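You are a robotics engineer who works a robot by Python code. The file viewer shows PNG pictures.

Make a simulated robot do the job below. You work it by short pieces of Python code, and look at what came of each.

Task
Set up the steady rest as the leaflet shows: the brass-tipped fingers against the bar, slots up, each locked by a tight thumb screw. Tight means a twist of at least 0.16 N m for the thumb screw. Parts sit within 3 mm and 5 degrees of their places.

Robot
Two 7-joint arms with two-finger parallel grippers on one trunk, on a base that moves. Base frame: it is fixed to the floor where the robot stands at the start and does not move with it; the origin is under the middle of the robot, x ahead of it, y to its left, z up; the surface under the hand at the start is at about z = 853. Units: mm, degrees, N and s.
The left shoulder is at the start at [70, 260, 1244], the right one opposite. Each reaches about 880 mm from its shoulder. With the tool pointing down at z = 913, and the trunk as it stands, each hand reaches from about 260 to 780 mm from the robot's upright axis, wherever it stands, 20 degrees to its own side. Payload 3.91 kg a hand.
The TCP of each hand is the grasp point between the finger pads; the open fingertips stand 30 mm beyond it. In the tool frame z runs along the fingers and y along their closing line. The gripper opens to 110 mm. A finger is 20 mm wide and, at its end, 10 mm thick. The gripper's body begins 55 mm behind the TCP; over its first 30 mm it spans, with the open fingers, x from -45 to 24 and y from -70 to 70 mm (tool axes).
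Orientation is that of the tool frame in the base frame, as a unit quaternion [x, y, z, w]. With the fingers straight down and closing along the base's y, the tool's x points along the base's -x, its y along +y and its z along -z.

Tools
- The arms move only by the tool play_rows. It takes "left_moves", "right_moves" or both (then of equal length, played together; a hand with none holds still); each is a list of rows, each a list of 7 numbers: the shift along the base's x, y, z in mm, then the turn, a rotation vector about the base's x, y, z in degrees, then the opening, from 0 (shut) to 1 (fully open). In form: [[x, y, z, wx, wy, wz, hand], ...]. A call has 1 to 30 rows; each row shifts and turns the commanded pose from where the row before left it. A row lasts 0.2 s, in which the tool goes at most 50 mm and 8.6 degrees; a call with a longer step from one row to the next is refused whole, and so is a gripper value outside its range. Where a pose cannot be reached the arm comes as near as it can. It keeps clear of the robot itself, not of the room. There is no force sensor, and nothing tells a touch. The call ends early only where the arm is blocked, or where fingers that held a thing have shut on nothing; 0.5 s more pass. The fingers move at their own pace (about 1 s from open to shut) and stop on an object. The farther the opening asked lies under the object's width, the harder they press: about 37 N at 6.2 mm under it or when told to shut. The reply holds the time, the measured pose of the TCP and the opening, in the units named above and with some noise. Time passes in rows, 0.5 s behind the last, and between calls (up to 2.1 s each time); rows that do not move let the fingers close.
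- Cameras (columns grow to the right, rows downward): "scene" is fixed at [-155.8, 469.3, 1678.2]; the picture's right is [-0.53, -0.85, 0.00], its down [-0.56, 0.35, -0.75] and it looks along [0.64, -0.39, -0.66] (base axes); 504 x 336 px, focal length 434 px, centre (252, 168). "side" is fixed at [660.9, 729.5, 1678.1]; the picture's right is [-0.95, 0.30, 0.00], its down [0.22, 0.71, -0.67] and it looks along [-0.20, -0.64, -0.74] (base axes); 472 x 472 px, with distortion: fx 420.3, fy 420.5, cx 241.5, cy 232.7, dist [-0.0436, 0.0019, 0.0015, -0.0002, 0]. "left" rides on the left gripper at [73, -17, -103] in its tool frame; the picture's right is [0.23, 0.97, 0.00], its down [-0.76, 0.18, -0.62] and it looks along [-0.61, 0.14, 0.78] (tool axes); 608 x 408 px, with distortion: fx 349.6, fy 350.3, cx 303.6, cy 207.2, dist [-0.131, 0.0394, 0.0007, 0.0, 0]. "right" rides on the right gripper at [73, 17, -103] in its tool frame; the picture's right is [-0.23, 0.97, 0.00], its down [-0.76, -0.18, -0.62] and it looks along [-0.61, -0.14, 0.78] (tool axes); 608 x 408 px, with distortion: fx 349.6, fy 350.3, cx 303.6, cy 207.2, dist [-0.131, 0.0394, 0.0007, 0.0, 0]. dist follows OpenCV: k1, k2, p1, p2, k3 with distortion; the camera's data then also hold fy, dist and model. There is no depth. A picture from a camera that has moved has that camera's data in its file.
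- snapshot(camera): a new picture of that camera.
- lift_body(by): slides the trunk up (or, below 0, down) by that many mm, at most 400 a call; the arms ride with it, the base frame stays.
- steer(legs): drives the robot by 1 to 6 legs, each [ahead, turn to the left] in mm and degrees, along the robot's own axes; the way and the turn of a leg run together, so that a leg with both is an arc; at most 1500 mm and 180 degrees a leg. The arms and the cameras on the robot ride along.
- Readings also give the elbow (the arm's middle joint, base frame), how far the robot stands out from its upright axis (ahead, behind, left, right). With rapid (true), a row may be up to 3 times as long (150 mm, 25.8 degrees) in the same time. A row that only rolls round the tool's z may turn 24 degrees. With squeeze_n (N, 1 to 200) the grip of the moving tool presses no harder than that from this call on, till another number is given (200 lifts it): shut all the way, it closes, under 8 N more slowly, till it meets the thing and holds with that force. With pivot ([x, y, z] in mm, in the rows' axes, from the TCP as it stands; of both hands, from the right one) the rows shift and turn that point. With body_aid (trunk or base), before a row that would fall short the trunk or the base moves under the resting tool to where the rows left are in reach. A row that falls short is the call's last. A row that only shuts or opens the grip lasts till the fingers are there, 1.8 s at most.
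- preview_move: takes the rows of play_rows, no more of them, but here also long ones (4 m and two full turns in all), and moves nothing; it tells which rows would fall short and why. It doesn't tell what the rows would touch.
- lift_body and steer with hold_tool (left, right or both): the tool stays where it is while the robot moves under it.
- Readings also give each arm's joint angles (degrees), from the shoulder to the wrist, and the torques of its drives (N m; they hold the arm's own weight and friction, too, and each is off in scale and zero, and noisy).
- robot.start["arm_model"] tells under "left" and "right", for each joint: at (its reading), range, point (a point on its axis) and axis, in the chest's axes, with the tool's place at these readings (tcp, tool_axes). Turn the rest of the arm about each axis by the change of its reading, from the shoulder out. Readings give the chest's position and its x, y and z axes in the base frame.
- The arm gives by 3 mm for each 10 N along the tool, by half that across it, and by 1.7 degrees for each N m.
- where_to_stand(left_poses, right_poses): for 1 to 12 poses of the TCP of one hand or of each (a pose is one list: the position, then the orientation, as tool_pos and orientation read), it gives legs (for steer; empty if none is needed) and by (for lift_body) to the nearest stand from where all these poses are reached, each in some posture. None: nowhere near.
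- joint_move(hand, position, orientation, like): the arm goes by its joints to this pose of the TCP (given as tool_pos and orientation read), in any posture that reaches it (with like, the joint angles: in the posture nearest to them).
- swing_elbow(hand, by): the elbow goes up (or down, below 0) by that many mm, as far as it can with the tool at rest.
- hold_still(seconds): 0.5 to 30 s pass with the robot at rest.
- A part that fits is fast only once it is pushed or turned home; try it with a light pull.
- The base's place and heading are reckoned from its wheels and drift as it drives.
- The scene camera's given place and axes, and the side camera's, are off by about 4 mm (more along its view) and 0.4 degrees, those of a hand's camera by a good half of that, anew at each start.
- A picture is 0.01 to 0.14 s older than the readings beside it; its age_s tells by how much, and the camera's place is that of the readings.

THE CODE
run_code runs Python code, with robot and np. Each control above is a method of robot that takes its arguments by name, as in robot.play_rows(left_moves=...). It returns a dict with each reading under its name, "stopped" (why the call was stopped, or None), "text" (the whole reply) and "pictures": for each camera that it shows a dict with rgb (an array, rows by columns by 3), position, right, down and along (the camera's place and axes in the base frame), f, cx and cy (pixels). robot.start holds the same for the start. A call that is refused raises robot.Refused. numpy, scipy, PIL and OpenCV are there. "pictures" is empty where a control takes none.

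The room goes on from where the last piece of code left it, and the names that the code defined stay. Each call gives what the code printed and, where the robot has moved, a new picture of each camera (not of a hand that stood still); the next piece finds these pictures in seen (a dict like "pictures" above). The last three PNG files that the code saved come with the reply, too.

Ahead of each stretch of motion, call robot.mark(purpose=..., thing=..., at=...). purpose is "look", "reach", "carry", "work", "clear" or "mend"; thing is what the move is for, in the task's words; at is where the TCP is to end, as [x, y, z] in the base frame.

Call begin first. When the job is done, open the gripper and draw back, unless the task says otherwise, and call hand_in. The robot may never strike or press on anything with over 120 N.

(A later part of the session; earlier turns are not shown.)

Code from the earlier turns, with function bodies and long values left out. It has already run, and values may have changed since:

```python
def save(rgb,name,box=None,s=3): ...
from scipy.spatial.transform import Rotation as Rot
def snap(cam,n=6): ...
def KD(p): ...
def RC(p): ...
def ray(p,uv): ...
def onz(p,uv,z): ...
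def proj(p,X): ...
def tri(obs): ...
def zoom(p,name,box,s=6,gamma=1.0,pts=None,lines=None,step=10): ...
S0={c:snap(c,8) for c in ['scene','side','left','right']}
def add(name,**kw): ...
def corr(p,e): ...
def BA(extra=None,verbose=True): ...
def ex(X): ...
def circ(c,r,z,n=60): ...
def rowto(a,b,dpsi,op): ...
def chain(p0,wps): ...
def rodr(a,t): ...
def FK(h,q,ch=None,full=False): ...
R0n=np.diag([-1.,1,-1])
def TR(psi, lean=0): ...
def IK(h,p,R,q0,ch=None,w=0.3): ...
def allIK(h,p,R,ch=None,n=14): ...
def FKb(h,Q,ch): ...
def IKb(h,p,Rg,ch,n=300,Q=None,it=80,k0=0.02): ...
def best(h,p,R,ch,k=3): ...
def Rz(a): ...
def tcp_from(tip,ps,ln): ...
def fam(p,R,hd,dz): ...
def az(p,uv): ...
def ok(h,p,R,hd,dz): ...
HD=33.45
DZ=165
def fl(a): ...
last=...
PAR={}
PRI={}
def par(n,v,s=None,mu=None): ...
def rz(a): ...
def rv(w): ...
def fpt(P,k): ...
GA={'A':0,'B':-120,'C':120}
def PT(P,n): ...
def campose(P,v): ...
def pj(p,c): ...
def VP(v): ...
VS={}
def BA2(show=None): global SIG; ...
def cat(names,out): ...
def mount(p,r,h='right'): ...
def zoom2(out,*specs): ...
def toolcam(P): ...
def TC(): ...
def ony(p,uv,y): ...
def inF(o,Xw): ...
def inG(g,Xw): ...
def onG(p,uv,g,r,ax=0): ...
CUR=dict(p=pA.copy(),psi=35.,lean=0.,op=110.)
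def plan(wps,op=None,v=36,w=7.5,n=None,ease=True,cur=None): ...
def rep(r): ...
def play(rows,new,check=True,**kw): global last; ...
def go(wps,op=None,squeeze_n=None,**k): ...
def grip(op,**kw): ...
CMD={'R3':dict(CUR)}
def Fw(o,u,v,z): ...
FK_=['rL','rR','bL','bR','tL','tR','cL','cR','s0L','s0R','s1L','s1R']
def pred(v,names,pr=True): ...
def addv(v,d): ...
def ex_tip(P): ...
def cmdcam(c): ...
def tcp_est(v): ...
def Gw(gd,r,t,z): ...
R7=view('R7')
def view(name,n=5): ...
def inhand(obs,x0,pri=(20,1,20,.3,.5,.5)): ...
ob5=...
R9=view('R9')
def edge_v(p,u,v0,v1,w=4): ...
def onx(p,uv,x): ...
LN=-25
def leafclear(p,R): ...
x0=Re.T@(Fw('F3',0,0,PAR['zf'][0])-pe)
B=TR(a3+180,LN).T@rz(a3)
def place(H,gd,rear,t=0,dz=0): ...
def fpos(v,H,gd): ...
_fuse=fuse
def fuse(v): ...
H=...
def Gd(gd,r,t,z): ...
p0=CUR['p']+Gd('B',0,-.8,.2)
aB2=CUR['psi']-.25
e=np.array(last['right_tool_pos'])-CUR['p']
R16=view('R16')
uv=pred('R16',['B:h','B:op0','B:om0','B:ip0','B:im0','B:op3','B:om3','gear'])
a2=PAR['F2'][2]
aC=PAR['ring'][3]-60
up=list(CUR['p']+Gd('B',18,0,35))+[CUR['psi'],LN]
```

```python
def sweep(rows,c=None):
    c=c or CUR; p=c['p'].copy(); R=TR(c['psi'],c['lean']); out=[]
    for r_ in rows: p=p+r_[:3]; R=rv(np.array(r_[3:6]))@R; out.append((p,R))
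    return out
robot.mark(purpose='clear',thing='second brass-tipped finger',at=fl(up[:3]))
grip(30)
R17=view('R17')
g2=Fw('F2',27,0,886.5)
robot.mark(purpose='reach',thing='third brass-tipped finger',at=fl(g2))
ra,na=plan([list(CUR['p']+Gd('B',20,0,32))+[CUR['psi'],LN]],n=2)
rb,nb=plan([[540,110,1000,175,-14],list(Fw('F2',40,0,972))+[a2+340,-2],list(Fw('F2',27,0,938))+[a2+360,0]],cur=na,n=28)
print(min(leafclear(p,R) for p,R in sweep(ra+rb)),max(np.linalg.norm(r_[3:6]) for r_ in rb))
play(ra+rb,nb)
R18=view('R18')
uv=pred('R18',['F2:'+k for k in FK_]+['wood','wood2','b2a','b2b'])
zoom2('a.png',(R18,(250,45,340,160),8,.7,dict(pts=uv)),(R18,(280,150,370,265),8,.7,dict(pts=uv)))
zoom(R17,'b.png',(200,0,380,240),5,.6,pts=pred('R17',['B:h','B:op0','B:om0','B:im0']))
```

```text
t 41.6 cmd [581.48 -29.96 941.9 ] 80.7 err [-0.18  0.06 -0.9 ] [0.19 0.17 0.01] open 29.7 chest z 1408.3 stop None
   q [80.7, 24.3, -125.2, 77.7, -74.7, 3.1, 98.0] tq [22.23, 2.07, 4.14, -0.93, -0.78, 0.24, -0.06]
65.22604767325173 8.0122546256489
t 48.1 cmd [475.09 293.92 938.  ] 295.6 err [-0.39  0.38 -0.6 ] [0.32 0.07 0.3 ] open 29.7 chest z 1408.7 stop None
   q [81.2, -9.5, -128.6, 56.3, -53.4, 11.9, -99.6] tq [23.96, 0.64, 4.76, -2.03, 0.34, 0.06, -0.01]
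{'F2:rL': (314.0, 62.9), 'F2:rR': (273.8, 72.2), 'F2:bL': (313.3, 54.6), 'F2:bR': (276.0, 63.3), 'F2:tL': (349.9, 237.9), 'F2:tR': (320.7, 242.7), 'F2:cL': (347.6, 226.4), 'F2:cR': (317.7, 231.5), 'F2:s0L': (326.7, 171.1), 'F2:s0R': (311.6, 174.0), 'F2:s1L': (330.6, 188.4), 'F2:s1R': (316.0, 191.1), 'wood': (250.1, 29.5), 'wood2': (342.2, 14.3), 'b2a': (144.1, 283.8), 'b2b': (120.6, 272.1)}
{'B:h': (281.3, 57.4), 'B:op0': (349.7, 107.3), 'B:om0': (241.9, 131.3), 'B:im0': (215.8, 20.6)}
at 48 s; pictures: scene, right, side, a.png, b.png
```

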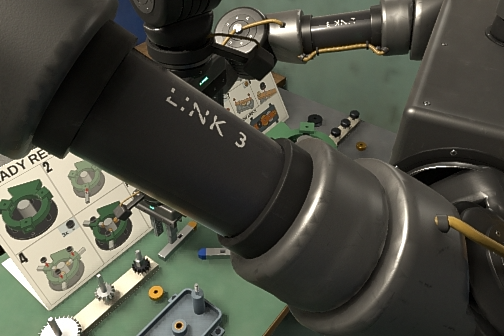

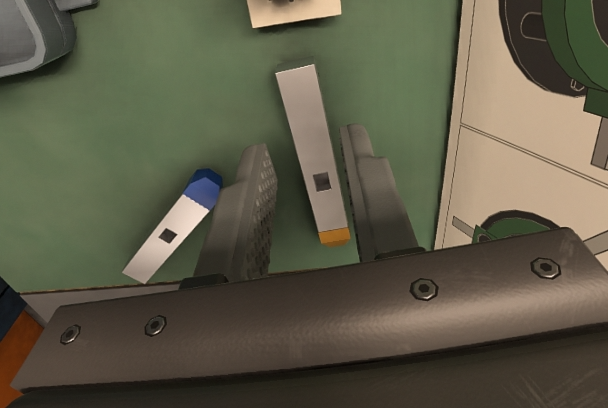

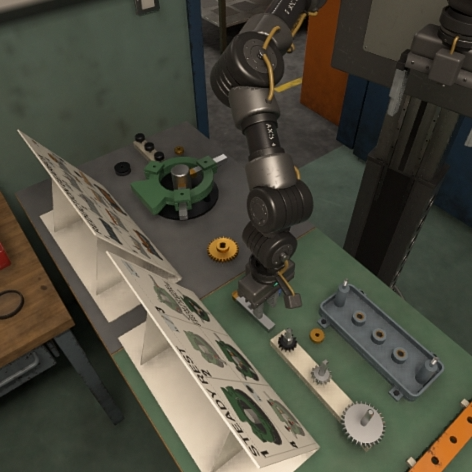

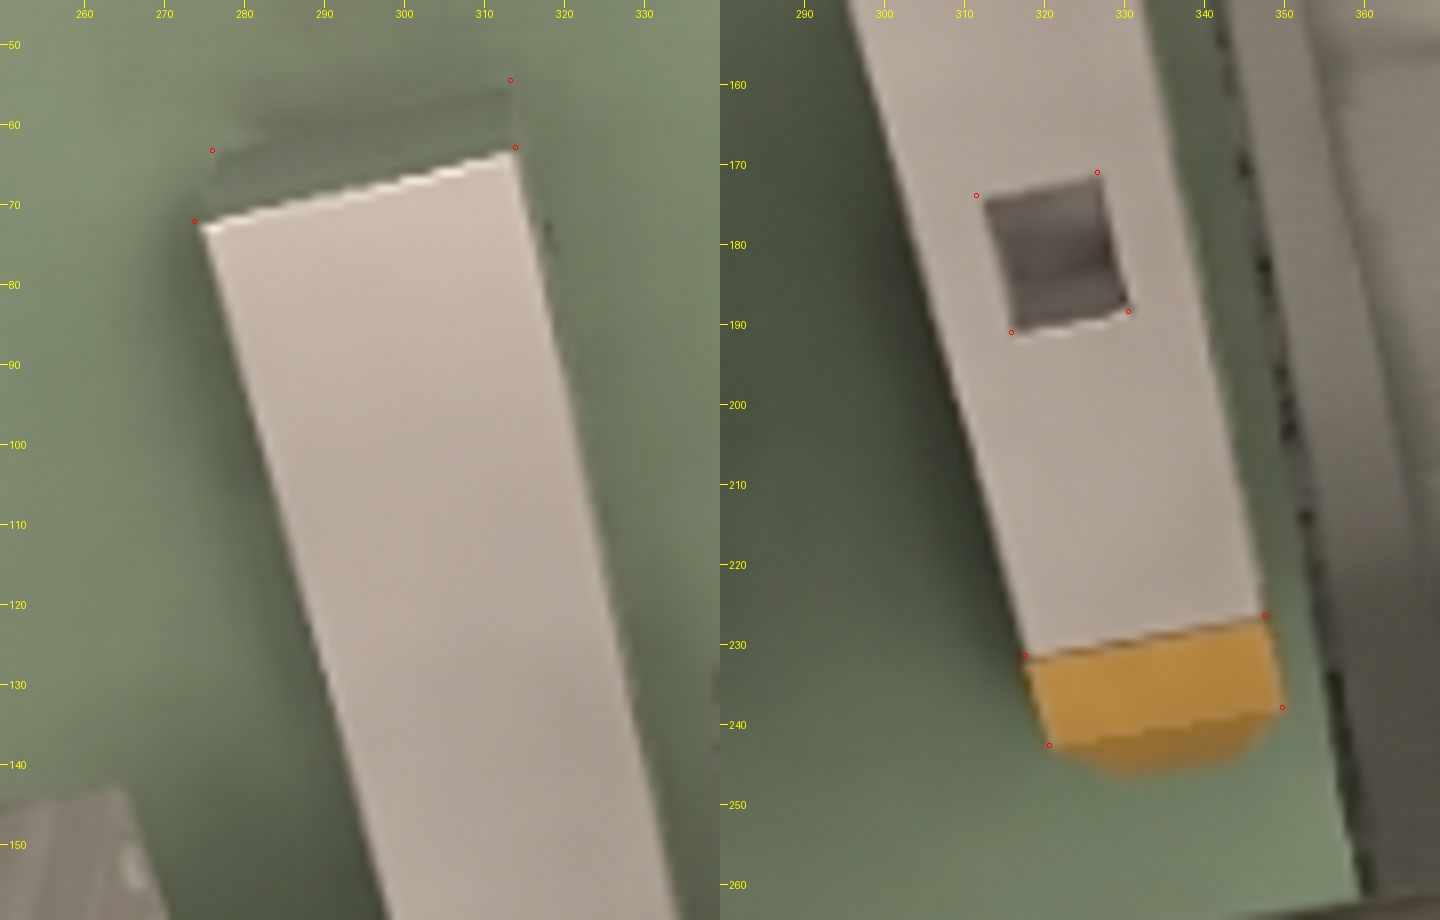

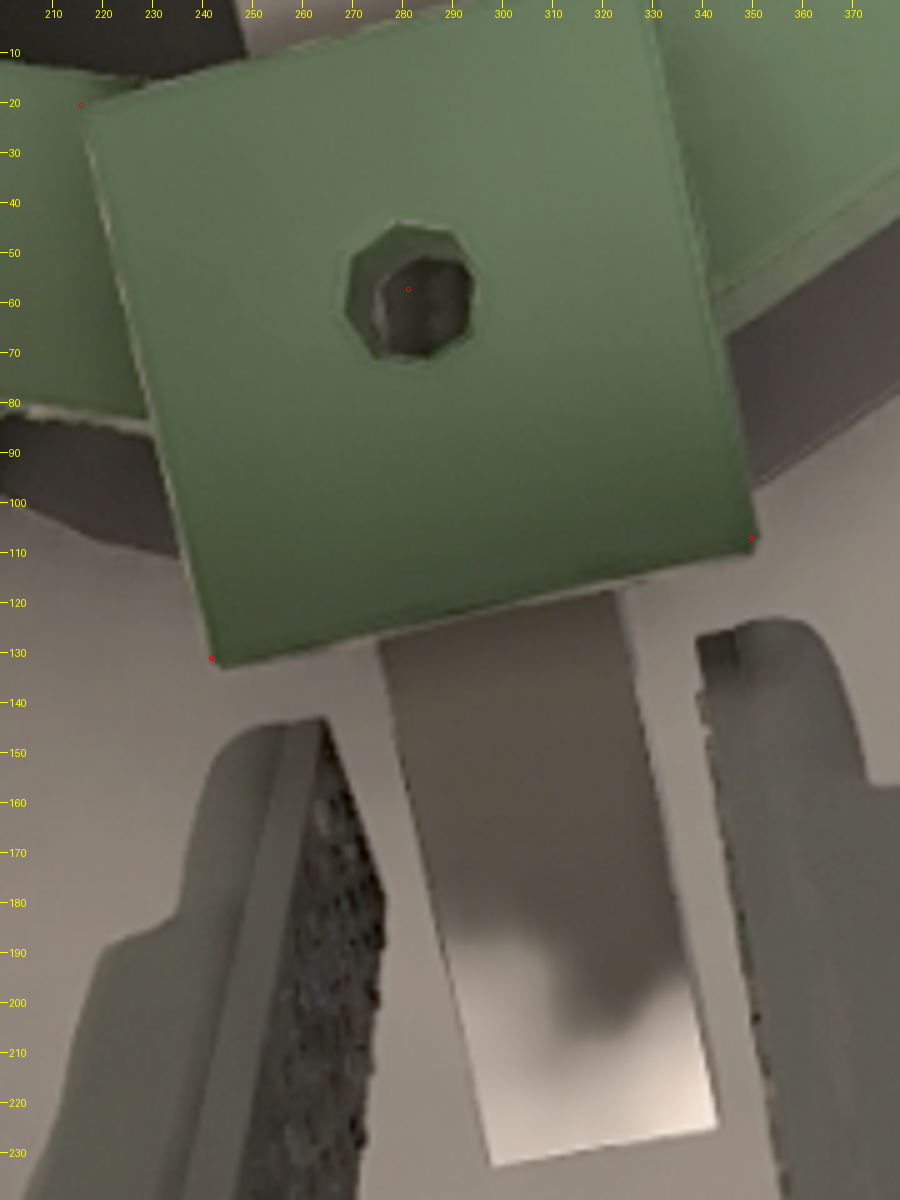

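```python
addv('R18',{'F2:rL':(314,63.3),'F2:rR':(274.4,72.7),'F2:tL':(350.1,238.1),'F2:tR':(320.9,243),'F2:cL':(347.8,226.5),'F2:cR':(317.8,231.7),'F2:s0L':(327.1,171.3),'F2:s0R':(312.1,174.5),'F2:s1L':(331,188.6),'F2:s1R':(316.4,191.6)})
addv('R17',{'B:h':(281.8,58),'B:op0':(351.7,108.3),'B:om0':(242.6,133.6),'B:im0':(216,22.3)})
go([list(g2+[0,0,.4])+[a2+360-.2,0]],v=20)
grip(0)
R19=view('R19')
robot.mark(purpose='carry',thing='third brass-tipped finger',at=fl(Gw('C',122,0,6)))
go([list(Fw('F2',29,0,915))+[a2+360-.2,0],list(Fw('F2',70,-8,968))+[a2+352,0]],v=25)
R20=view('R20')
zoom2('a.png',(R19,(240,60,380,290),5,.7,{}),(R20,(240,60,380,290),5,.7,{}))
```

```text
t 49.3 cmd [475.09 293.92 886.9 ] 295.4 err [-0.79  0.38  1.3 ] [-0.22 -0.13 -0.23] open 29.7 chest z 1407.4 stop None
   q [72.2, -12.2, -126.0, 42.0, -55.3, 10.1, -108.7] tq [23.45, -1.71, 3.41, -1.77, 0.35, 0.07, -0.01]
t 49.9 cmd [475.09 293.92 886.9 ] 295.4 err [-0.39  0.38  1.2 ] [-0.22 -0.13 -0.23] open 20.0 chest z 1407.4 stop None
   q [72.1, -12.3, -126.1, 41.9, -55.3, 10.1, -108.7] tq [22.89, -2.55, 3.65, -2.32, 0.09, 0.3, -0.02]
t 51.4 cmd [486.44 251.69 968.  ] 287.6 err [ 2.06  0.71 -0.1 ] [ 0.41 -0.02  0.23] open 19.7 chest z 1407.7 stop None
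   q [82.1, 1.5, -116.2, 70.0, -62.2, 1.1, -93.7] tq [25.1, 0.05, 6.06, -1.39, 0.13, 0.21, -0.14]
at 51 s; pictures: scene, right, side, a.png
```

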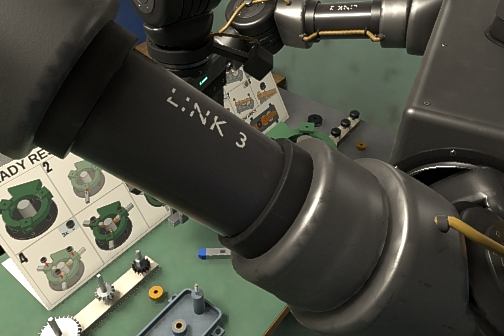

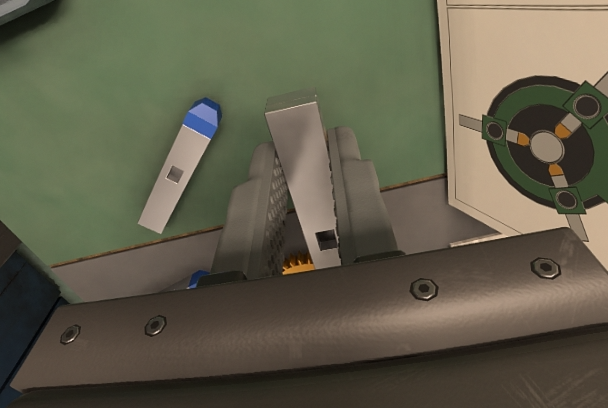

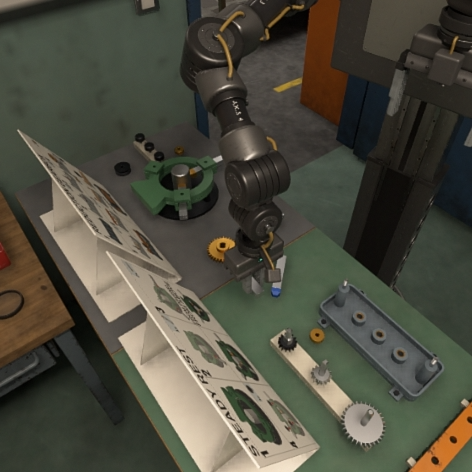

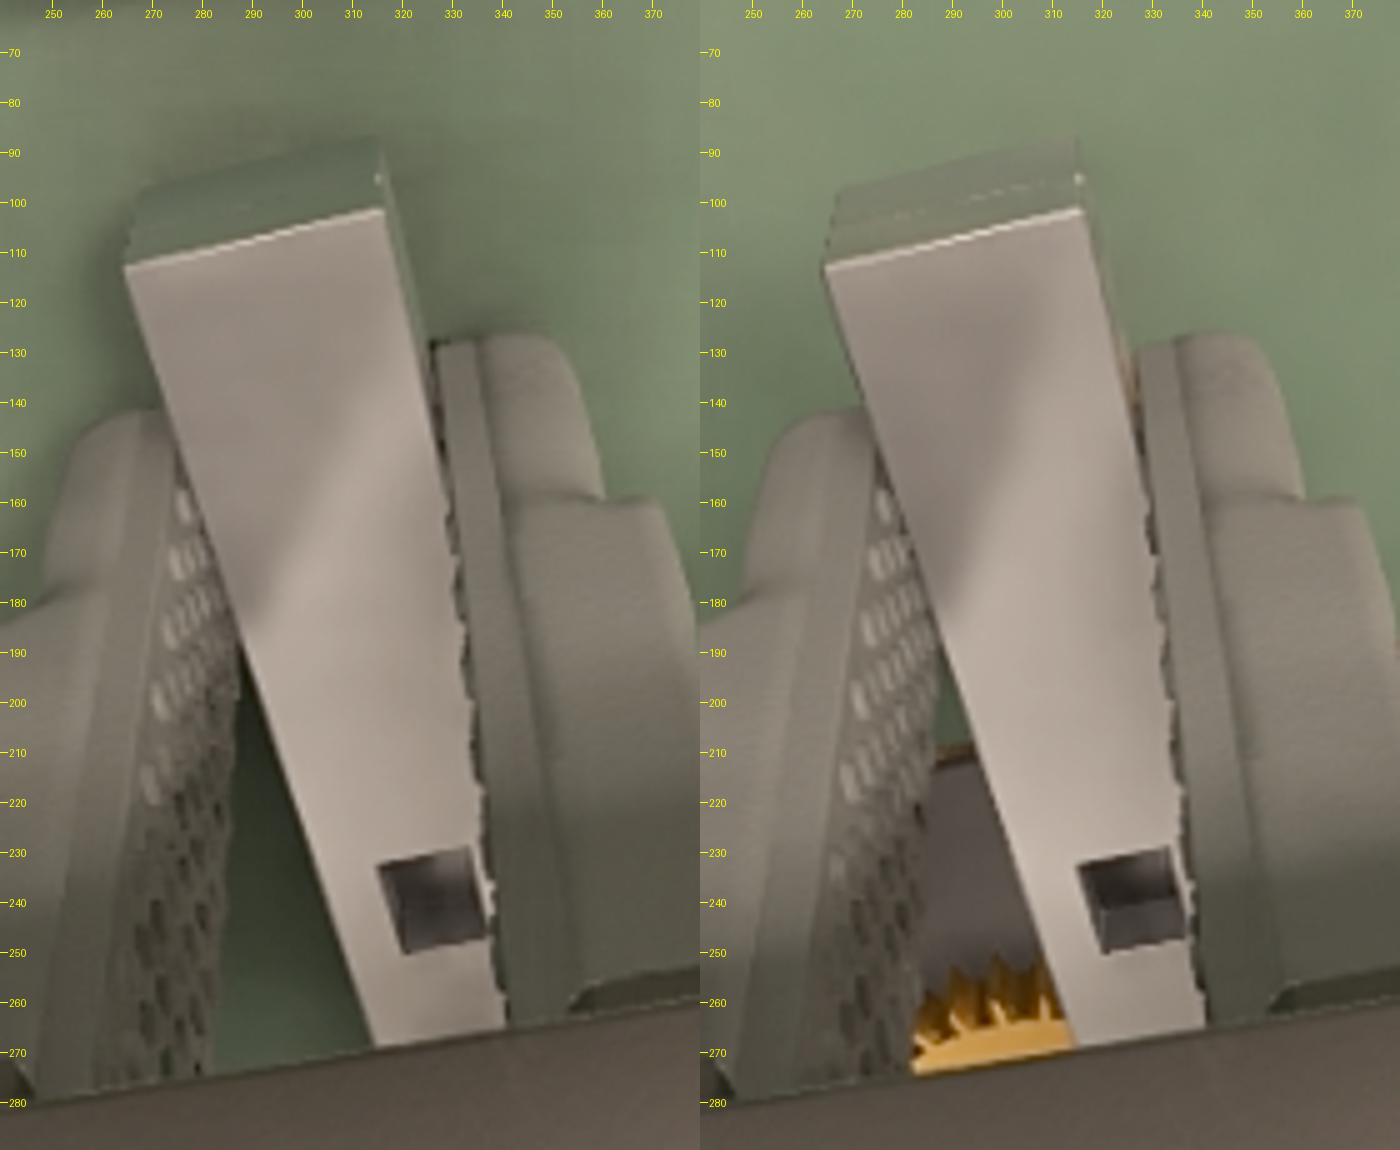

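```python
BA2(['right','tip','ring','rd','zf','F2','vR16','vR17','vR18'])
pe,Re=tcp_est('R19'); x0=Re.T@(Fw('F2',0,0,PAR['zf'][0])-pe); w0=np.degrees(Rot.from_matrix(Re.T@rz(PAR['F2'][2])@R0n.T).as_rotvec()); print(x0,w0)
ob={'rL':(316.4,101.2),'rR':(264.1,112.8),'bL':(315,86.7),'s0L':(333.6,228.5),'s0R':(314.7,232.2),'s1L':(337.2,247.3),'s1R':(319.9,250.7)}
H=inhand(ob,np.r_[x0,0,w0[1],0],(1,1,1,.2,.12,.3))
H1=inhand(ob5,[27,0,16,0,0,0],(20,1,20,.15,.15,.3))
pC,RCg=place(H,'C',235.5,dz=0.4); aC=PAR['ring'][3]-60
wv=np.degrees(Rot.from_matrix(TR(aC).T@RCg).as_rotvec()); print(wv)
psC=aC-wv[2]; lnC=-wv[1]; print(np.degrees(Rot.from_matrix(TR(psC,lnC).T@RCg).as_rotvec()))
rows,new=plan([[545,60,998,242],[640,-170,998,185],list(Gw('C',208,22,42))+[psC+12,lnC],list(pC)+[psC,lnC]],w=7.8)
sw=sweep(rows)
print('leaf',min(leafclear(p,R) for p,R in sw))
for p,R in sw[-7:]: print(inG('C',p+R@(H[0]+H[1]@[124.7,0,-16])))
```

```text
chi2 326 dof 406
  out L1 A:om3 [-0.94 -0.37]
  out R3 B:op1 [-0.13  0.81]
  out R3 C:im0 [-0.88  0.09]
  out R3 A:ip0 [-0.92  0.13]
right [-0.97 -0.97  0.17 -0.05  0.08 -0.08] +- [0.18 0.39 0.58 0.07 0.06 0.05]
tip [ 9.81  1.06 29.14] +- [0.08 0.12 0.55]
ring [ 560.16 -160.19  935.15  200.92] +- [0.32 0.27 0.67 0.06]
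rd [ 81.86  63.55 104.47  20.56  12.92] +- [0.11 0.1  0.13 0.05 0.23]
zf [869.83] +- [0.72]
F2 [463.36 318.19 -64.4 ] +- [0.37 0.37 0.1 ]
vR16 [-0.23  0.06 -0.75  0.    0.01 -0.07] +- [0.3  0.31 0.35 0.07 0.07 0.06]
vR17 [ 0.2  -0.49 -0.59 -0.01 -0.01 -0.08] +- [0.3  0.31 0.35 0.07 0.07 0.06]
vR18 [-0.27  0.11  0.13  0.    0.   -0.  ] +- [0.39 0.44 0.36 0.07 0.07 0.06]
[26.07 -0.48 18.14] [ 0.06  0.15 -0.41]
inhand [26.51 -0.04 18.59  0.11  0.03 -0.18] [0.13 0.07 0.26 0.18 0.11 0.08] res [ 0.33 -0.06 -0.49  0.59  0.43 -0.28 -0.43  0.16 -0.36 -0.18  0.59 -0.   -0.1  -0.32]
inhand [27.13  0.09 16.38 -0.   -0.18  0.17] [0.14 0.07 0.3  0.14 0.13 0.08] res [ 0.34 -0.36 -0.47  0.83  0.41 -0.16 -0.46 -0.42 -0.37  0.16  0.69 -0.07 -0.16 -0.08]
[-0.11 -0.03  0.18]
[-0.11  0.    0.  ]
leaf 62.070889510098326
[  3.07 -25.84  28.13]
[ 32.93 -21.21  26.15]
[ 67.25 -12.15  21.72]
[96.78 -3.06 15.2 ]
[112.28   1.64   6.89]
[113.69   1.36 -12.84]
[110.8    0.06 -26.  ]
at 51 s; pictures: none, as the robot has not moved
```

```python
rows,new=plan([[545,60,1000,242],[640,-170,1000,185],list(Gw('C',215,22,48))+[psC+12,lnC],list(pC)+[psC,lnC]],w=7.8)
for p,R in sweep(rows)[-5:]: print(inG('C',p+R@(H[0]+H[1]@[124.7,0,-16])))
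play(rows,new)
R21=view('R21')
uv=pred('R21',['pul','s1','s2','s3','nut1'])
print(fpos('R21',H,'C'))
s8=snap('side',6); zoom(s8,'a.png',(95,110,185,200),12,.7,step=5)
zoom(R21,'b.png',(0,80,400,330),3.5,.6,pts=uv,step=20)
```

```text
[ 72.55 -13.5   25.29]
[104.03  -4.36  20.04]
[119.17   1.75  12.94]
[116.62   1.6  -10.06]
[110.8    0.06 -26.  ]
t 56.1 cmd [ 722.44 -291.9   943.75] 140.7 err [ 1.26  0.7  -1.35] [-0.31 -0.16  0.01] open 19.7 chest z 1407.1 stop None
   q [69.5, 64.0, -104.3, 61.5, -56.8, 6.6, -16.6] tq [16.9, 8.41, 5.82, -1.41, 0.01, 0.15, -0.11]
{'pul': (356.2, 77.4), 's1': (489.1, 230.3), 's2': (557.3, 143.4), 'nut1': (581.8, 209.9)}
(array([235.66,   1.8 , -10.61]), array([110.96,   1.61, -11.19]))
at 56 s; pictures: scene, right, side, a.png, b.png
```

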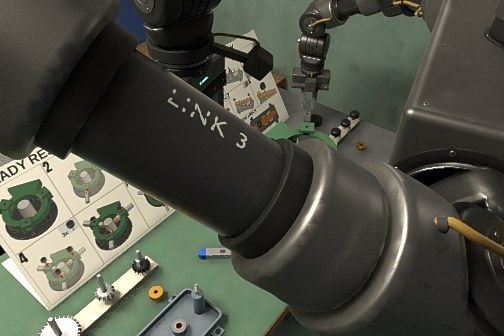

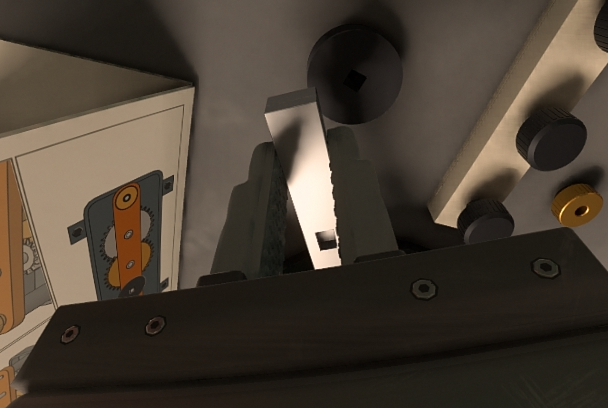

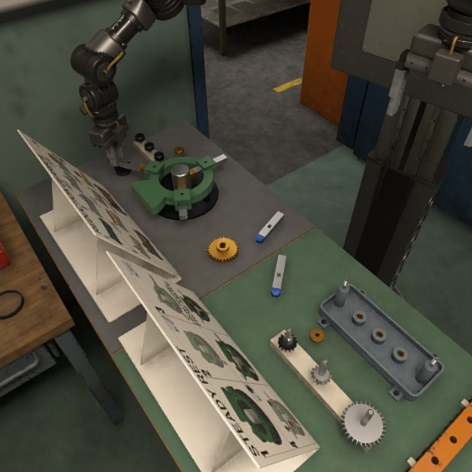

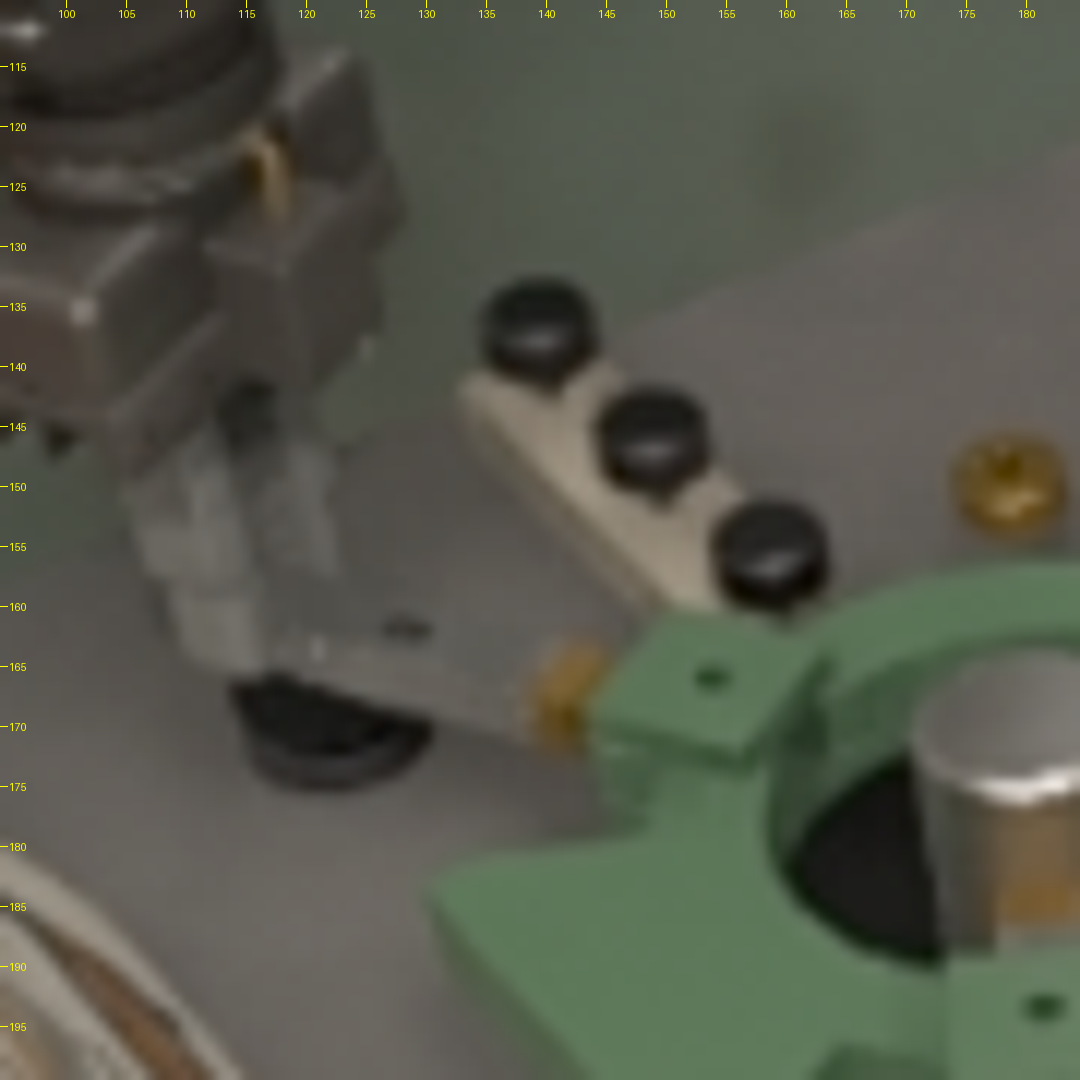

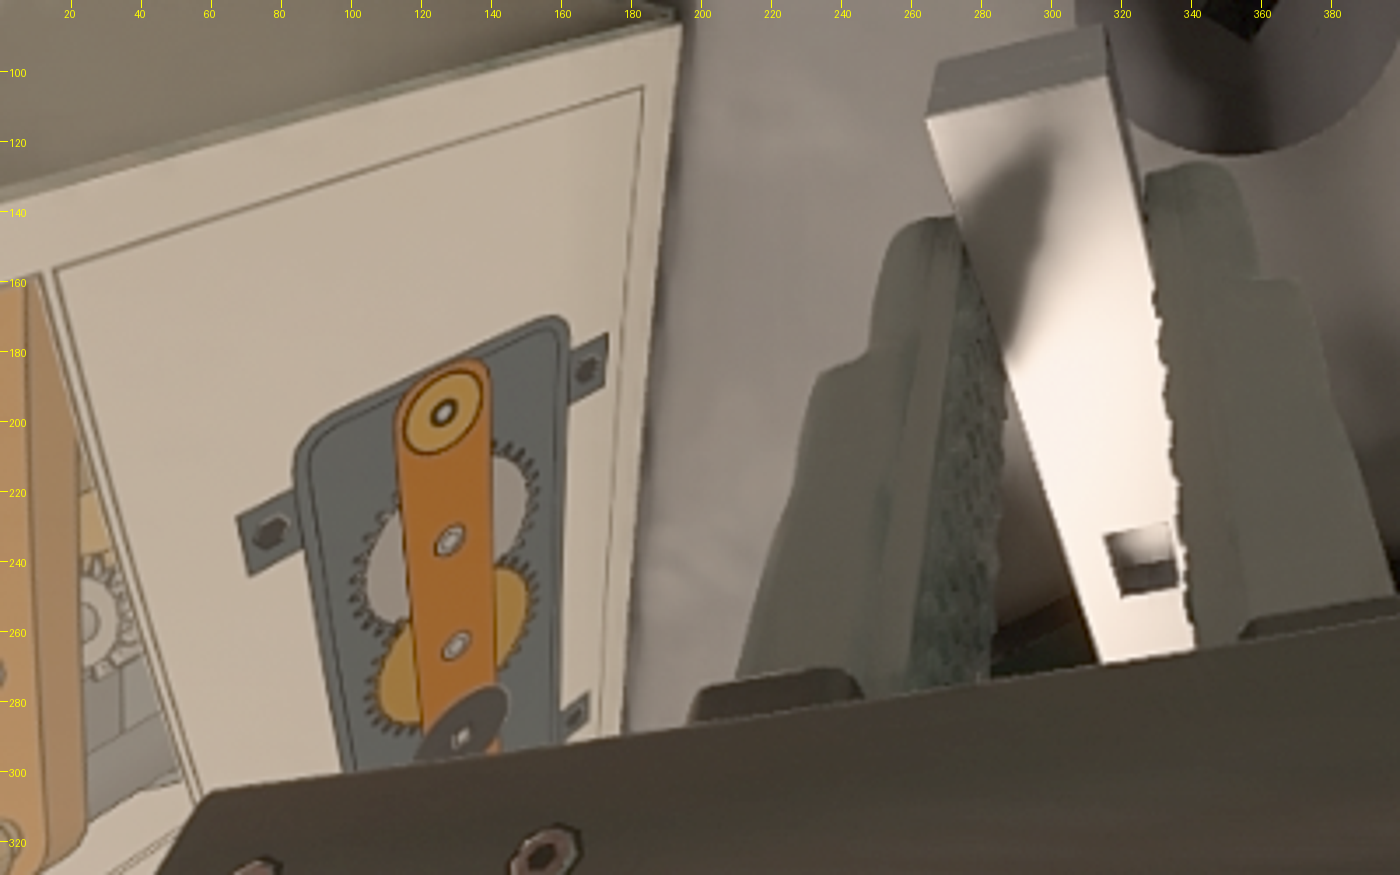

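```python
zoom2('a.png',(R21,(330,55,380,105),8,.45,dict(pts=uv,step=5)),(R21,(450,90,608,250),7,.5,dict(pts=uv)))
```

```text
at 56 s; pictures: a.png
```

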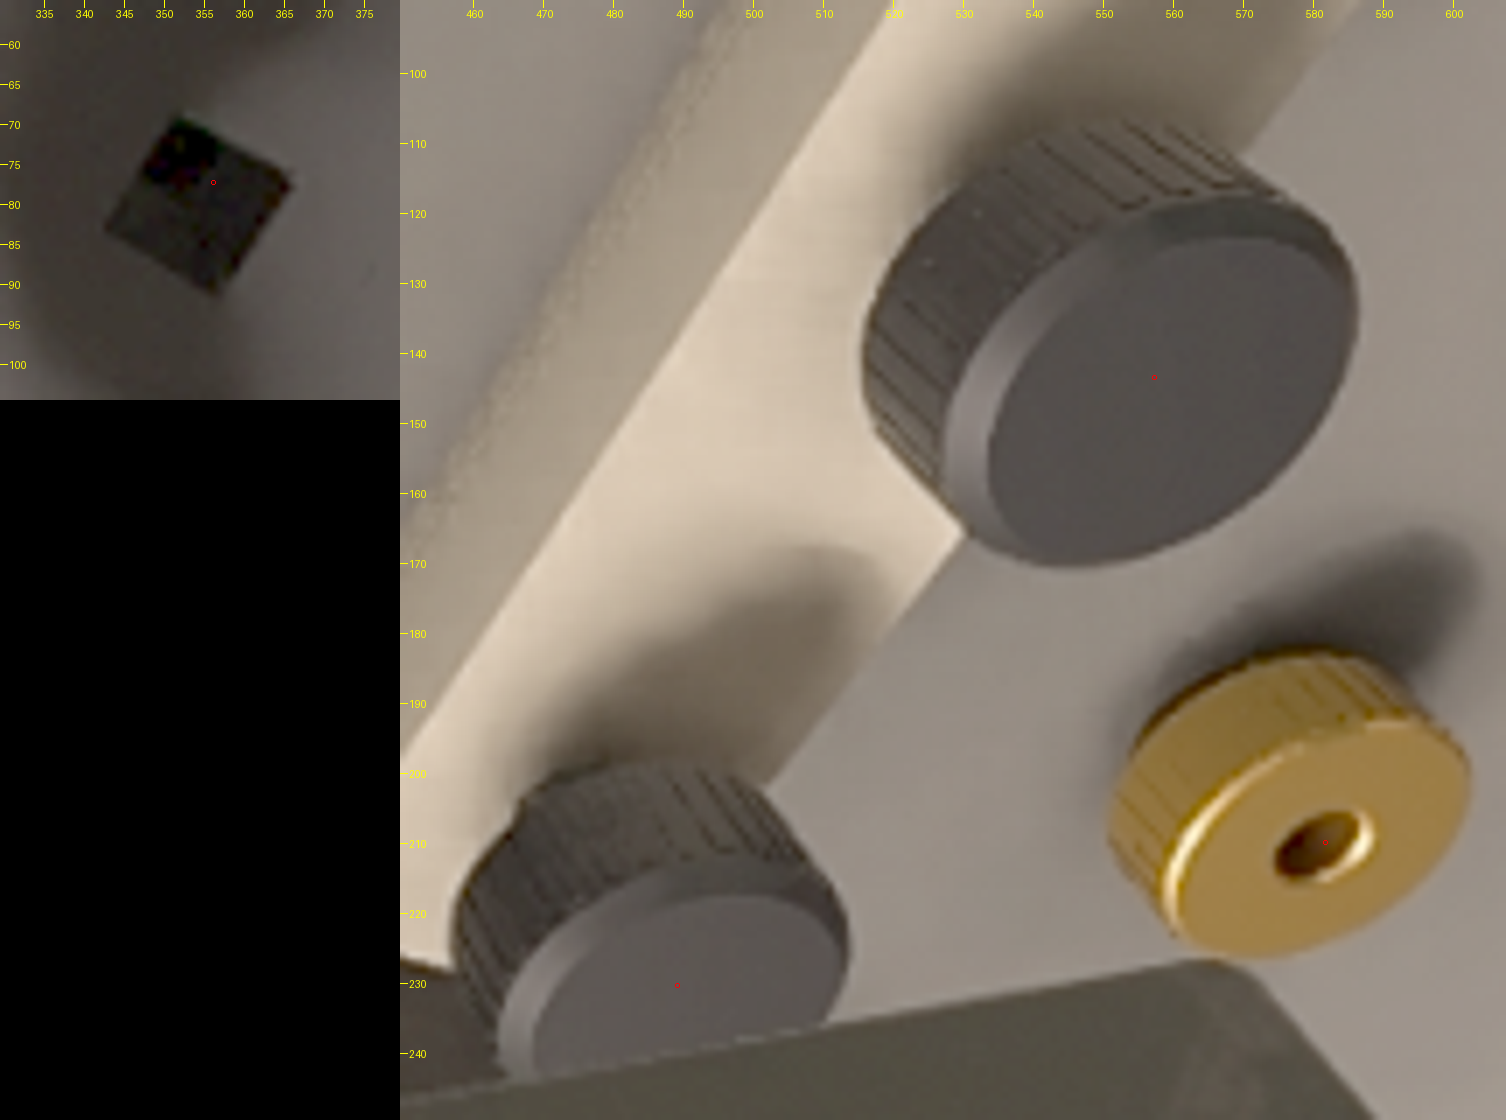

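```python
addv('R21',{'pul':(354.4,80.1),'nut1':(581.6,210.5)})
BA2(['ring','vR21','pul'])
rr,tt=fpos('R21',H,'C'); print(rr,tt)
dt=-(tt[1]+rr[1])/2; dzz=-10.3-(tt[2]+rr[2])/2; print(dt,dzz)
assert abs(dt)<2.5 and abs(dzz)<2
p0=CUR['p']+Gd('C',0,.8*dt,.8*dzz); run=rr[0]-150
robot.mark(purpose='work',thing='third brass-tipped finger',at=fl(p0+Gd('C',-run,0,0)))
go([list(p0+Gd('C',-6,0,0))+[psC,lnC],list(p0+Gd('C',-27,0,0))+[psC,lnC]],v=6)
e=np.array(last['right_tool_pos'])-CUR['p']
if np.linalg.norm(e)<3.8:
    ra,na=plan([list(p0+Gd('C',-75,0,0))+[psC,lnC]],v=10,ease=False); rb,nb=plan([list(p0+Gd('C',-run-2.5,0,0))+[psC,lnC]],v=4,cur=na,ease=False)
    play(ra+rb,nb)
R22=view('R22')
uv=pred('R22',['C:h','pul','nut1'])
print(fpos('R22',H,'C'))
s8=snap('side',8); zoom2('a.png',(s8,(125,140,205,200),10,.7),(R22,(240,75,360,290),5,.6,dict(pts=uv)))
```

```text
chi2 331 dof 410
  out L1 A:om3 [-0.94 -0.38]
  out R3 C:im0 [-0.86  0.09]
  out R3 A:ip0 [-0.93  0.13]
ring [ 560.24 -160.02  935.34  200.96] +- [0.28 0.25 0.65 0.06]
vR21 [-0.18 -0.49 -0.4  -0.02 -0.01 -0.04] +- [0.5  0.41 0.5  0.07 0.07 0.06]
pul [ 715.5  -321.05  870.97] +- [0.43 0.4  0.82]
[235.93   0.94 -11.22] [111.23   0.93 -11.85]
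-0.9322952881483424 1.236457137410877
t 57.5 cmd [ 700.99 -275.47  944.74] 140.7 err [ 1.31 -0.43 -0.74] [-0.17 -0.09 -0.14] open 20.0 chest z 1407.1 stop None
   q [69.1, 66.3, -102.7, 70.1, -57.1, 2.3, -11.7] tq [15.27, 8.77, 5.62, -1.18, -0.5, 0.54, -0.19]
t 59.8 cmd [ 653.29 -236.78  944.74] 140.7 err [ 3.01 -0.42 -1.94] [-0.13  0.02  0.01] open 19.6 chest z 1410.8 stop None
   q [68.3, 68.0, -102.4, 84.6, -56.9, -5.2, -1.2] tq [14.15, 7.7, 5.78, 1.18, -0.4, 0.74, 0.05]
{'C:h': (327.3, 255.6)}
(array([149.95,  -0.11, -10.22]), array([ 25.25,  -0.09, -10.44]))
at 60 s; pictures: scene, right, side, a.png
```

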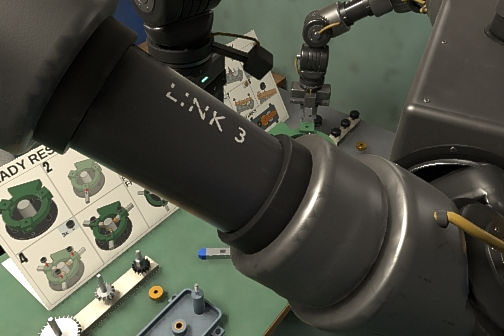

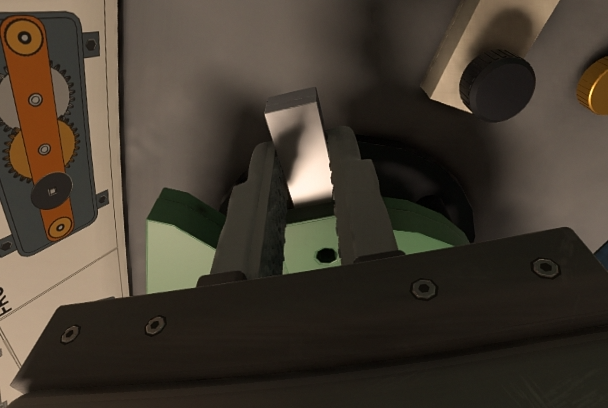

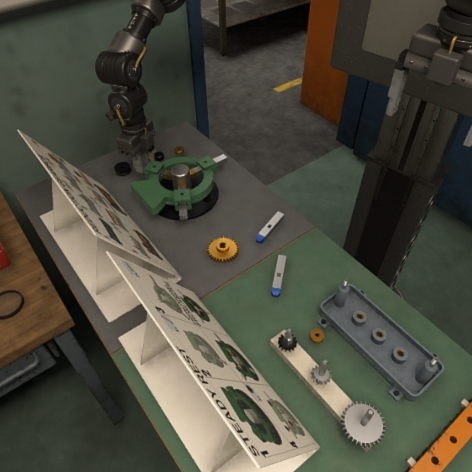

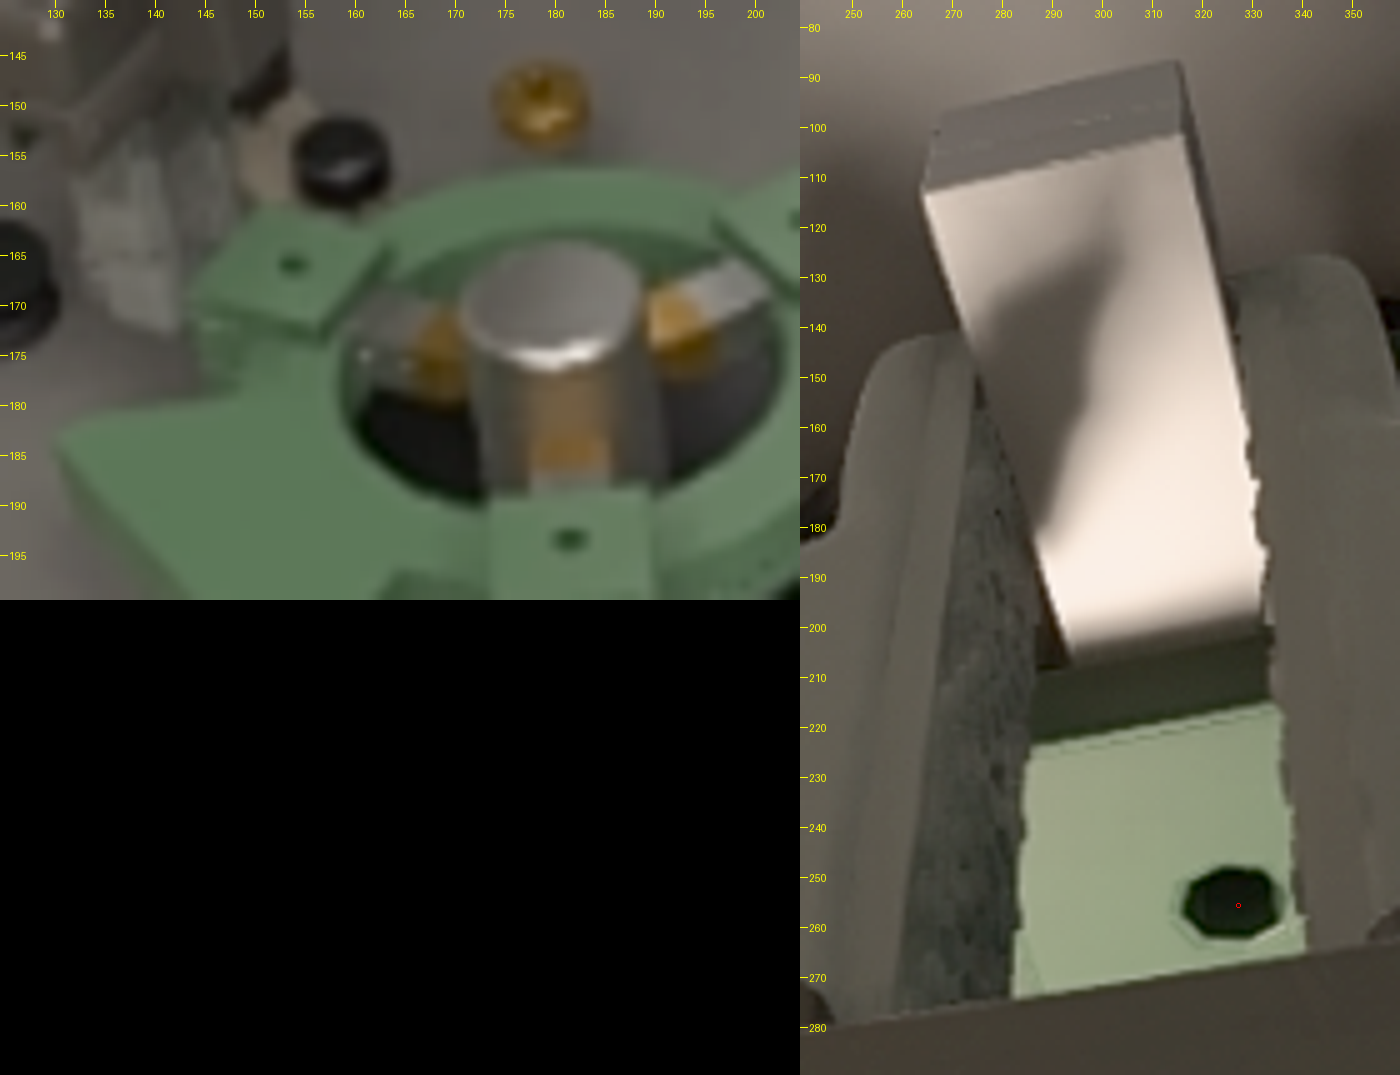

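```python
addv('R22',{'C:h':(325.3,255.5)})
zoom2('a.png',(R22,(410,0,570,135),8,.45,{}))
zoom2('b.png',(R9,(0,250,200,360),7,.5,{}))
zoom2('c.png',(R7,(0,250,150,330),7,.5,{}),(S0['scene'],(50,215,85,245),14,1))
```

```text
at 60 s; pictures: a.png, b.png, c.png
```

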